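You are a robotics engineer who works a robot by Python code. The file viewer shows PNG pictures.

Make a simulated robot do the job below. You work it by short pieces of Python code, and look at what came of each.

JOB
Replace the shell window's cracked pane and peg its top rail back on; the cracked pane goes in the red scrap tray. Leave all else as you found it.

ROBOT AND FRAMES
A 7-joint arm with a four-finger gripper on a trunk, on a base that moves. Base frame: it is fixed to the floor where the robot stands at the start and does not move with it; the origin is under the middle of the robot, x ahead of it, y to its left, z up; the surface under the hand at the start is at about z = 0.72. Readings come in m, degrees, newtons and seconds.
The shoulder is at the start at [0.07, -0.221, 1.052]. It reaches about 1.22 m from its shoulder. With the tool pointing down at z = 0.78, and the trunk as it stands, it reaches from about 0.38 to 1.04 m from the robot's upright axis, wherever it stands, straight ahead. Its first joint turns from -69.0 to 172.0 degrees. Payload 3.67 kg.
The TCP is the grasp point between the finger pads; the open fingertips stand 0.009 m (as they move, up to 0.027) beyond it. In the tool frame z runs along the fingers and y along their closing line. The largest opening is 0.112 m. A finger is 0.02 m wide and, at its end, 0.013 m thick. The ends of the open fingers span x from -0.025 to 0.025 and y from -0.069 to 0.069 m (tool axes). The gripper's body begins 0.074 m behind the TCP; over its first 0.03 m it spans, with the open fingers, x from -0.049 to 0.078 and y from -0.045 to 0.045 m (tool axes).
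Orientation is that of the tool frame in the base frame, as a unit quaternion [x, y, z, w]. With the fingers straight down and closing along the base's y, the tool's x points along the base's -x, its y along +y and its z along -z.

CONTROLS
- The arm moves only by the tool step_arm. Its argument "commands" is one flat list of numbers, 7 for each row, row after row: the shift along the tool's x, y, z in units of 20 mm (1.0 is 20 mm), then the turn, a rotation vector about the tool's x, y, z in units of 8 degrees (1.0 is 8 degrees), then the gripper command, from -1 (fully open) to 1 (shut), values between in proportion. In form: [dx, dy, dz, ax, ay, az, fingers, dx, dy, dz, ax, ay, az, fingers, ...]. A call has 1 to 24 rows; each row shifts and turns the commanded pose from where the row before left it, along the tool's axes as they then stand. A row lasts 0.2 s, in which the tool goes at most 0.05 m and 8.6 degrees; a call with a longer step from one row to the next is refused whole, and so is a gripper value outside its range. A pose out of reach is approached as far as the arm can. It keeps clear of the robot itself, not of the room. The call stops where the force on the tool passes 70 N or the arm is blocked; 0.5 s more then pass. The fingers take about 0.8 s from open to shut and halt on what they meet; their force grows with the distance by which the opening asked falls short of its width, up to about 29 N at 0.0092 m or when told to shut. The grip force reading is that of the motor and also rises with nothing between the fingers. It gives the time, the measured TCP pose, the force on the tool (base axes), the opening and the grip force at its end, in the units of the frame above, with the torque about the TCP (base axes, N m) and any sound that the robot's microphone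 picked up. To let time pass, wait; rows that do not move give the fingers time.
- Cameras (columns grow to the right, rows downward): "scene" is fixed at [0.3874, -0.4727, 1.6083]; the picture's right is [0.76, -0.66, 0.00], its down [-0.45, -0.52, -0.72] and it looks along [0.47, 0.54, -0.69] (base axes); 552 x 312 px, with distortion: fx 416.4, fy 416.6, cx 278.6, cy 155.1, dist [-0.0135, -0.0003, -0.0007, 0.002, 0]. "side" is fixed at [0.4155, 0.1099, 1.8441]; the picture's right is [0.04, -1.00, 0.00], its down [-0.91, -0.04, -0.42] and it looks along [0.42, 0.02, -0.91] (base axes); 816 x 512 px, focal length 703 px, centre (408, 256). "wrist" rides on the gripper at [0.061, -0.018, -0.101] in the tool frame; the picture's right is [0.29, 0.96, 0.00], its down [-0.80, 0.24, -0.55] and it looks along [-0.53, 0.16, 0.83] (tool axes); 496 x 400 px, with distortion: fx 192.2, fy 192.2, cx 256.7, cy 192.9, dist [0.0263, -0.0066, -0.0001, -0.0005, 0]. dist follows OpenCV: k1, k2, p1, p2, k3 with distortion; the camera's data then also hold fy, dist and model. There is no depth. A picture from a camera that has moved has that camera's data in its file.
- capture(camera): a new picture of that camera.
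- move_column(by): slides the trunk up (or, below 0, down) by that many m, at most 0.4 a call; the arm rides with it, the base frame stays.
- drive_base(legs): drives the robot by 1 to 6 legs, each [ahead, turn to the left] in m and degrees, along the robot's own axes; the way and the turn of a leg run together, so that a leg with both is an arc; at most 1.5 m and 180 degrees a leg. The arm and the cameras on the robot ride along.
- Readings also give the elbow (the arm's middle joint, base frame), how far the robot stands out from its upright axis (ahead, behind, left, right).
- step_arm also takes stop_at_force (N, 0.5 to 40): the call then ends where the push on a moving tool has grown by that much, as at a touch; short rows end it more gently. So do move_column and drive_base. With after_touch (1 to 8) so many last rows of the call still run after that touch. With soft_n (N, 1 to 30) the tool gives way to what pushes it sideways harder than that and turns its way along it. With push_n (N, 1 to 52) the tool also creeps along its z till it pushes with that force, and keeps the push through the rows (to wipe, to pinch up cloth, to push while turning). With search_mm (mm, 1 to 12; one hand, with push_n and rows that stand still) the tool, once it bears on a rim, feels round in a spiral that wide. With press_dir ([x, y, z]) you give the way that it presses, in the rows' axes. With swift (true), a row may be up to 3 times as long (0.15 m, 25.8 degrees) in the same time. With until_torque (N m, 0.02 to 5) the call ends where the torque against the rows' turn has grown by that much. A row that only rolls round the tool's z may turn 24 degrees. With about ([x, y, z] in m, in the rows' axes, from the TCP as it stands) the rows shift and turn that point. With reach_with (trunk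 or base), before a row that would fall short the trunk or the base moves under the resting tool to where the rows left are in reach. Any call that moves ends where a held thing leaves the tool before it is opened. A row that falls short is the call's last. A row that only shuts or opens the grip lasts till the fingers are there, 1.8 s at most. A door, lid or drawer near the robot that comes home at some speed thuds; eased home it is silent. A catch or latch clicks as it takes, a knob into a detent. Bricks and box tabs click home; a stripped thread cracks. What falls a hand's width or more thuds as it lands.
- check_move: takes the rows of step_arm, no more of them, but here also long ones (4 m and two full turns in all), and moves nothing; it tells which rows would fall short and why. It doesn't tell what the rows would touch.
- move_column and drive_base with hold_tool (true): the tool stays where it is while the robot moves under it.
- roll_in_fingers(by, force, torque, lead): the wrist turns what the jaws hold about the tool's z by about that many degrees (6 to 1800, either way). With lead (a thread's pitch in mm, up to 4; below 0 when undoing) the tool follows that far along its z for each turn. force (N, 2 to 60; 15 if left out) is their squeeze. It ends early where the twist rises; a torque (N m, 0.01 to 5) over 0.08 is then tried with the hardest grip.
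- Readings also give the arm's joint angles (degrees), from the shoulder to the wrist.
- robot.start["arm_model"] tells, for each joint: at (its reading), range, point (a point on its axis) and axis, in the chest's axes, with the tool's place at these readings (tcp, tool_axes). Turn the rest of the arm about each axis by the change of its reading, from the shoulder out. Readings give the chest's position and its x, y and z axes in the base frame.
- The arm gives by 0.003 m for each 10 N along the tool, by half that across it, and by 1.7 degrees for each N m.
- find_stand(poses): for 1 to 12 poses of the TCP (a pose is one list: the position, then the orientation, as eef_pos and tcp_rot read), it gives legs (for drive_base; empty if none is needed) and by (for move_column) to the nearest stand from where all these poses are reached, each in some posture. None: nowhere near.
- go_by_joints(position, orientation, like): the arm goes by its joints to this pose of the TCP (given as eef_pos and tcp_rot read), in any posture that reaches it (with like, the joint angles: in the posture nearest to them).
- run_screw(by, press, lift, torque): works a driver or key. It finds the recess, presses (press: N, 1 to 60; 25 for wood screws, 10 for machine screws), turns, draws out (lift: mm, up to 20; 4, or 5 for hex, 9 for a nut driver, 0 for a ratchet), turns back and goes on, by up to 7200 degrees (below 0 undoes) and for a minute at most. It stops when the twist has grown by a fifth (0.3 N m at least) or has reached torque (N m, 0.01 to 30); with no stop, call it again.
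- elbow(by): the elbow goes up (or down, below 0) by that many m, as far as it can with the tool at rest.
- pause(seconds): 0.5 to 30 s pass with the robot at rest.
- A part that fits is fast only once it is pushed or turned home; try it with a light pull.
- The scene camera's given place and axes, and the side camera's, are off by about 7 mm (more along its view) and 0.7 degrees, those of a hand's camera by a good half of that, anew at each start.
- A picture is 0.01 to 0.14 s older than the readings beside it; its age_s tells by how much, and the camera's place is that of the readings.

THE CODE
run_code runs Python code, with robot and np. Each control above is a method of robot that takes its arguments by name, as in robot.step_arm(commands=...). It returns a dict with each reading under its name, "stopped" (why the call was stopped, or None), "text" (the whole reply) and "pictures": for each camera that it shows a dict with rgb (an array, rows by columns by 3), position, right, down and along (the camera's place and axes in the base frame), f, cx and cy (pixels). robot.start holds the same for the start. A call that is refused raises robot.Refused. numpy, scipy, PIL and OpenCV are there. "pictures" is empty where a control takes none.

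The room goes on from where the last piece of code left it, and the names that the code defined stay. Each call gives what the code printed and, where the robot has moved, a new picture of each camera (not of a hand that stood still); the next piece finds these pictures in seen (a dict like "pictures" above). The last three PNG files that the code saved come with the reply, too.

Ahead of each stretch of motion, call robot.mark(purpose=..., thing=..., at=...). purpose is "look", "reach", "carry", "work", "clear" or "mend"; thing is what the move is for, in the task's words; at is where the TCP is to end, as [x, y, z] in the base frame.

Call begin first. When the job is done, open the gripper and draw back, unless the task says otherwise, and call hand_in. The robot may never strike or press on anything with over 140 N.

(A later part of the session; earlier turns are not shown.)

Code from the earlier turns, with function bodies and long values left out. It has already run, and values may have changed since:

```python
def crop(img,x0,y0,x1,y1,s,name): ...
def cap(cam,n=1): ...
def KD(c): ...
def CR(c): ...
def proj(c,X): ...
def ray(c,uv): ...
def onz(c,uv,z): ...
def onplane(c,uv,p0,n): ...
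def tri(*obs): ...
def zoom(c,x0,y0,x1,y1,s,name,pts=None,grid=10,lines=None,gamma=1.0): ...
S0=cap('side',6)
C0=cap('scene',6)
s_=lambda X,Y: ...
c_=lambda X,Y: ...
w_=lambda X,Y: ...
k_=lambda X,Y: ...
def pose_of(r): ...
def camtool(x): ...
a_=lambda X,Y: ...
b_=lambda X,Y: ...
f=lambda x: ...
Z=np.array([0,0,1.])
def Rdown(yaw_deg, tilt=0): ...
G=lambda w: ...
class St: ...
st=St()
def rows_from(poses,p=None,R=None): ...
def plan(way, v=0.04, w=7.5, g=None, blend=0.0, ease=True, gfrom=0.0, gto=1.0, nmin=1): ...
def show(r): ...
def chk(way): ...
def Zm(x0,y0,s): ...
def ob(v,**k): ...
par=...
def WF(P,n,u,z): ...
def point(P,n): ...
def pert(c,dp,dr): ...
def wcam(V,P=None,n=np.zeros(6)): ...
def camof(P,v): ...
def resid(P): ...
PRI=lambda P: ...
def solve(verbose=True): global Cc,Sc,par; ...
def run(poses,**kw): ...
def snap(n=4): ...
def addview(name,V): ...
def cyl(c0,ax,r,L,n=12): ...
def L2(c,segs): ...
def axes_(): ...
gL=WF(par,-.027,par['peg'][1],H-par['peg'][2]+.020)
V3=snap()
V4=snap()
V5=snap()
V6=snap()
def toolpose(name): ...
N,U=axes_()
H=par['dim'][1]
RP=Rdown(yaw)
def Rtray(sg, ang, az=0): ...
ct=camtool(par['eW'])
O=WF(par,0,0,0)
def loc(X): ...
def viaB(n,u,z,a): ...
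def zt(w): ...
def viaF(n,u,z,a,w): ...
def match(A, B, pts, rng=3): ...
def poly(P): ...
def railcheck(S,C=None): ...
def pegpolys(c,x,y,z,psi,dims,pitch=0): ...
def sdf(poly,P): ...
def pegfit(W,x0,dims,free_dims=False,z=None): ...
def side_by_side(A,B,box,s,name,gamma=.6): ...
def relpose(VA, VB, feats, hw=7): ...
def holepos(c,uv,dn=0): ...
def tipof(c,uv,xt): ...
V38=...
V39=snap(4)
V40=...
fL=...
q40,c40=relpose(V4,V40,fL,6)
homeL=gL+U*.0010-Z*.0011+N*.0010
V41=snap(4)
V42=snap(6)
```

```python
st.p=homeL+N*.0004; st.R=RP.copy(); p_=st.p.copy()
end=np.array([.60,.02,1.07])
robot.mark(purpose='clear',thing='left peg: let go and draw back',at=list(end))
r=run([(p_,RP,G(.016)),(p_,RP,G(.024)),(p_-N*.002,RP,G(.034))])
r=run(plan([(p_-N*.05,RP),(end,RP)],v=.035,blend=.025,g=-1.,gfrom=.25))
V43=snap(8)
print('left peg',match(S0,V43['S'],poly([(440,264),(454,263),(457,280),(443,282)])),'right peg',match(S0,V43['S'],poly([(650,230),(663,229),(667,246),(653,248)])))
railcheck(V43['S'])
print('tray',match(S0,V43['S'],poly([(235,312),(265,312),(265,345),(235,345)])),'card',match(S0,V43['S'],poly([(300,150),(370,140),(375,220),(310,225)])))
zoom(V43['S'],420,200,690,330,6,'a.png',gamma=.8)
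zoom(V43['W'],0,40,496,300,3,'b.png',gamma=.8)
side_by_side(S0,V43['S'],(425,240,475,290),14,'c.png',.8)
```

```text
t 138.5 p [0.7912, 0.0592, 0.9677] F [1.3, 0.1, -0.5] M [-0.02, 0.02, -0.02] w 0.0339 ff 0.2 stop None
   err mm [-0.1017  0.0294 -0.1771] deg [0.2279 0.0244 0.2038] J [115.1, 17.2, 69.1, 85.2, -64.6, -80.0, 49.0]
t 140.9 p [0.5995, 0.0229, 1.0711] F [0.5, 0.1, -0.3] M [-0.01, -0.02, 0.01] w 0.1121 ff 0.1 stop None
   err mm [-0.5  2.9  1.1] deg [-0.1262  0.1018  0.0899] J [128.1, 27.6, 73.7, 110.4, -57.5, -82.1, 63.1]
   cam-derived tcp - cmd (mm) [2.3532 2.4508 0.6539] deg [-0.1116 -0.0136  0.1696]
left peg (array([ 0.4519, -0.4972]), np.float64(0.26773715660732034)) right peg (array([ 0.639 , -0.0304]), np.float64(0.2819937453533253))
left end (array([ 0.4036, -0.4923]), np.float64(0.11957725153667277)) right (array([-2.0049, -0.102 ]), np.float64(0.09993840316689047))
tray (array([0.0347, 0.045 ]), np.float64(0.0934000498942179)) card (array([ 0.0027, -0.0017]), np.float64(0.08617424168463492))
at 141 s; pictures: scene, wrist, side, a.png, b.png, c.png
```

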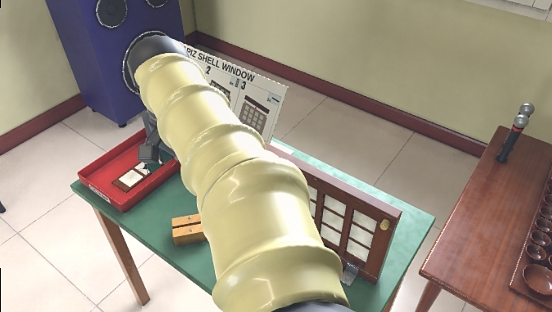

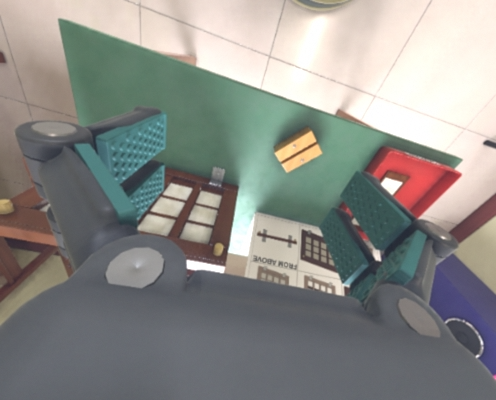

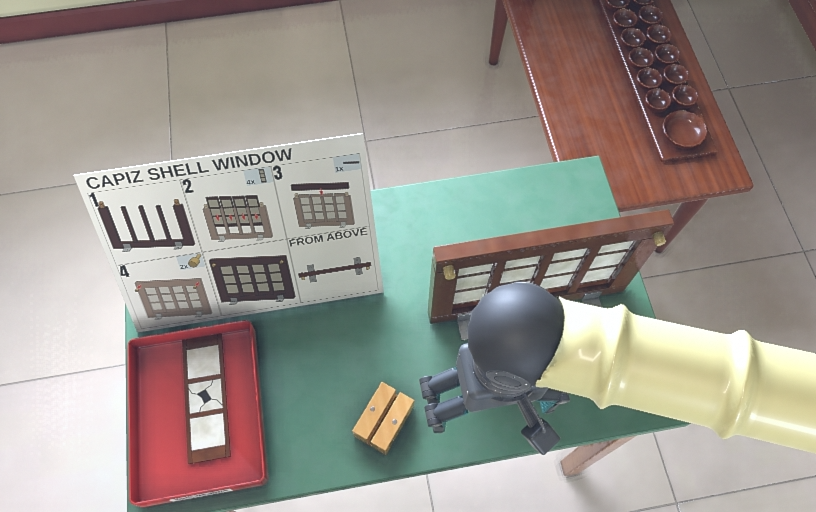

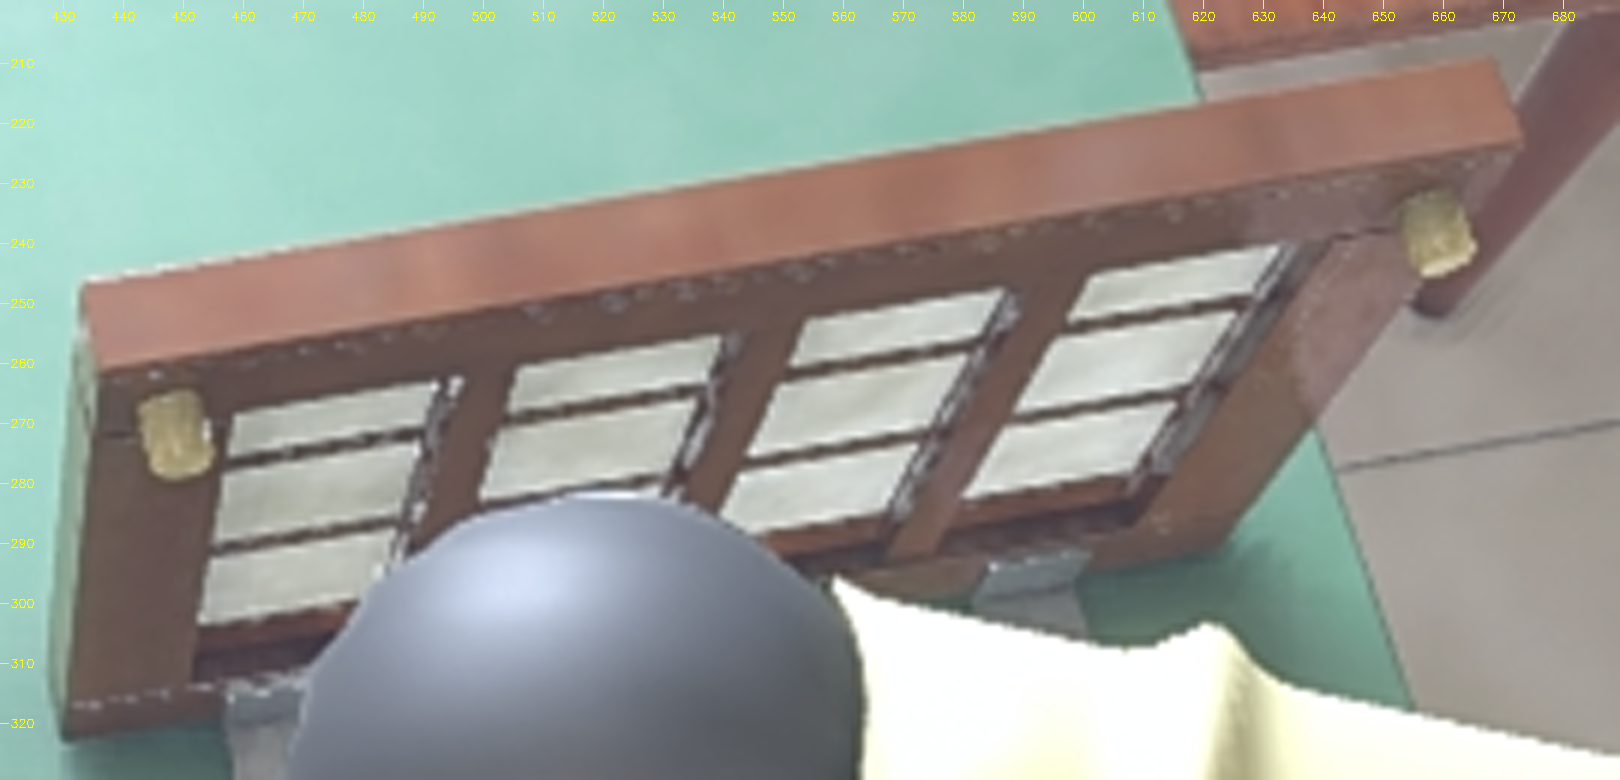

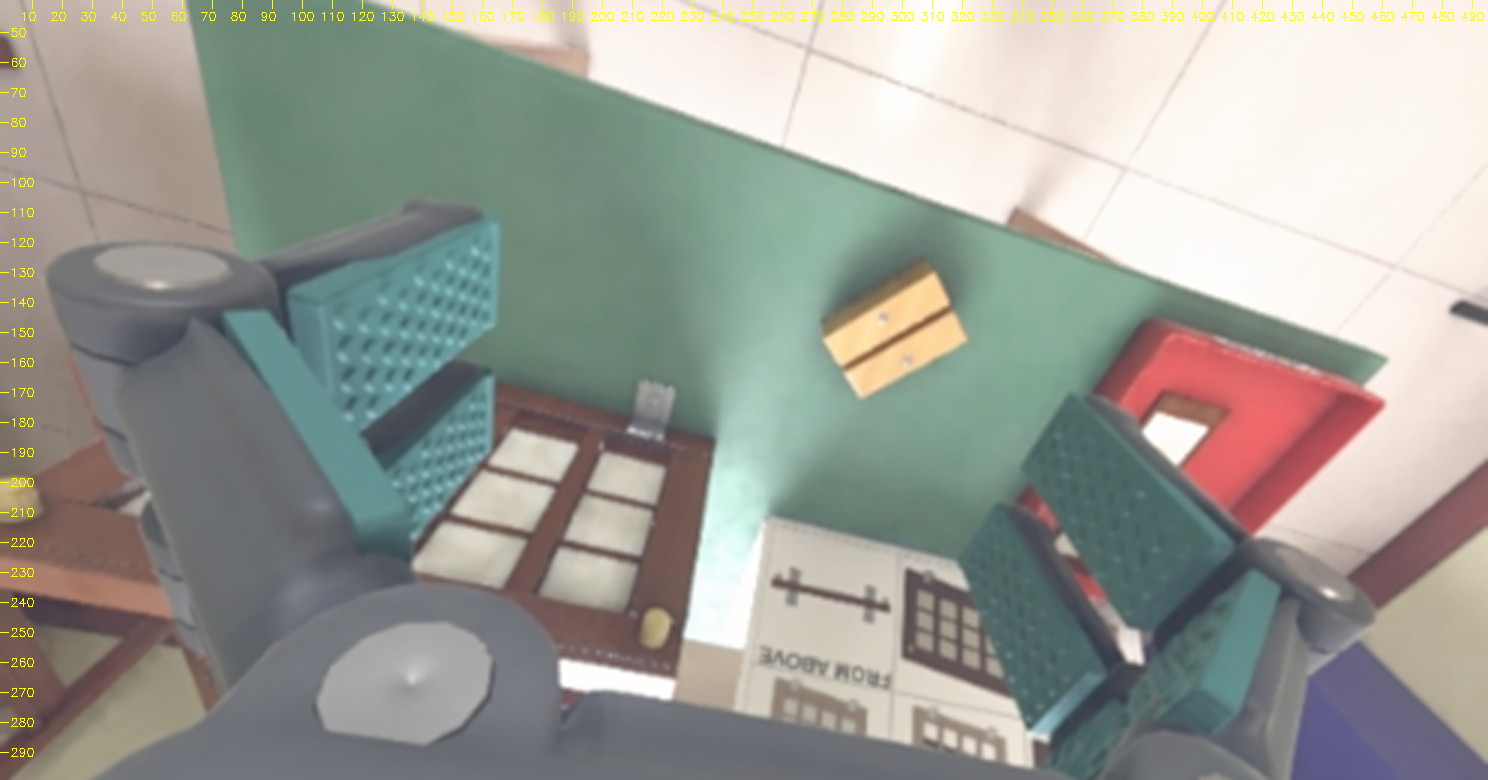

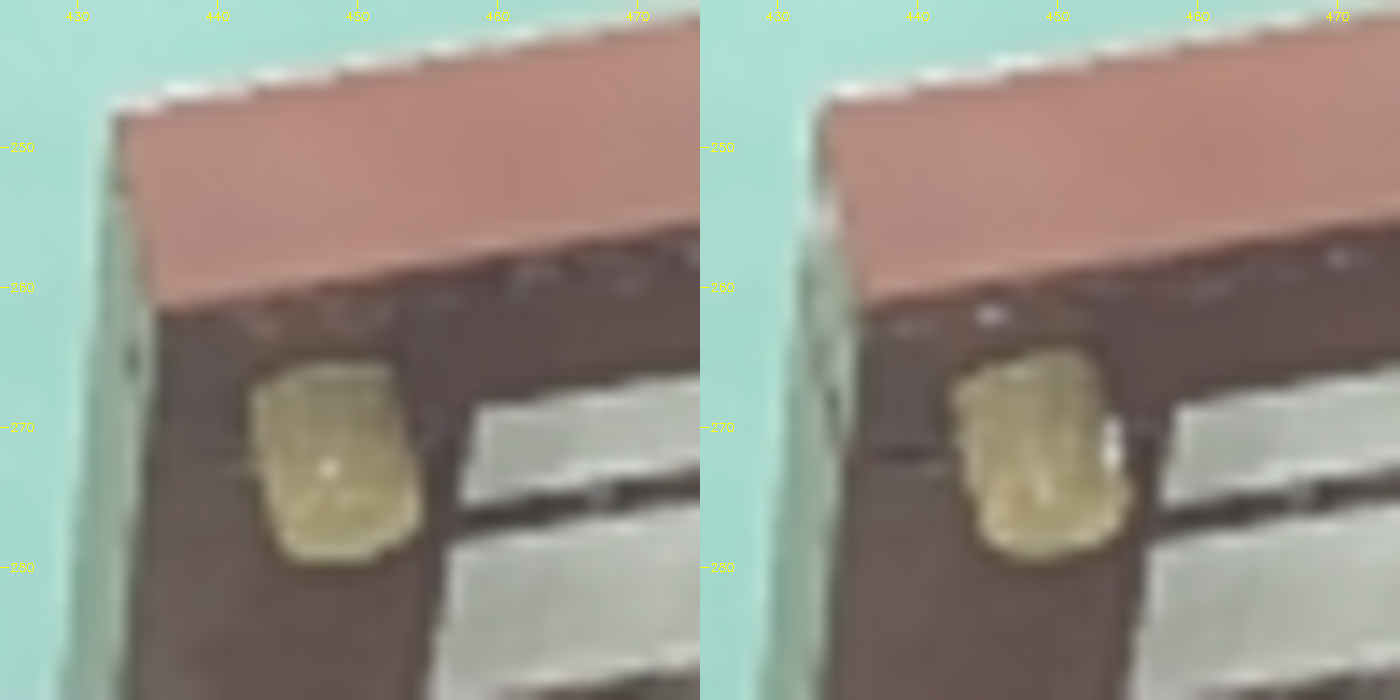

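```python
def shift3(B,ps,pc,S,C):
    ds,_=match(S0,S,poly(ps)); dc,_=match(C0,C,poly(pc))
    J=np.vstack([np.array([proj(c,B+d*.001)[0]-proj(c,B)[0] for d in(N,U,Z)]).T for c in(Sc,Cc)])
    return np.linalg.lstsq(J,np.r_[ds,dc],rcond=None)[0]
print('rail right end dN,dU,dZ mm',shift3(WF(par,.012,-.17,H),[(652,208),(670,205),(677,226),(655,228)],[(385,200),(403,208),(398,221),(380,213)],V43['S'],V43['C']))
print('right peg',shift3(point(par,'pegR'),[(650,230),(663,229),(667,246),(653,248)],[(377,216),(390,216),(390,231),(377,231)],V43['S'],V43['C']))
print('rail left end (after seating)',shift3(WF(par,.012,.17,H),[(428,243),(450,240),(450,262),(428,264)],[(254,143),(262,138),(272,143),(266,153),(255,149)],V38['S'],V38['C']))
```

```text
rail right end dN,dU,dZ mm [ 0.666  -0.7296 -0.2025]
right peg [ 0.07   -1.0989 -0.2708]
rail left end (after seating) [0.3702 0.0213 0.1715]
at 141 s; pictures: none, as the robot has not moved
```

Request:
hand_in()

```text
Handed in.
```

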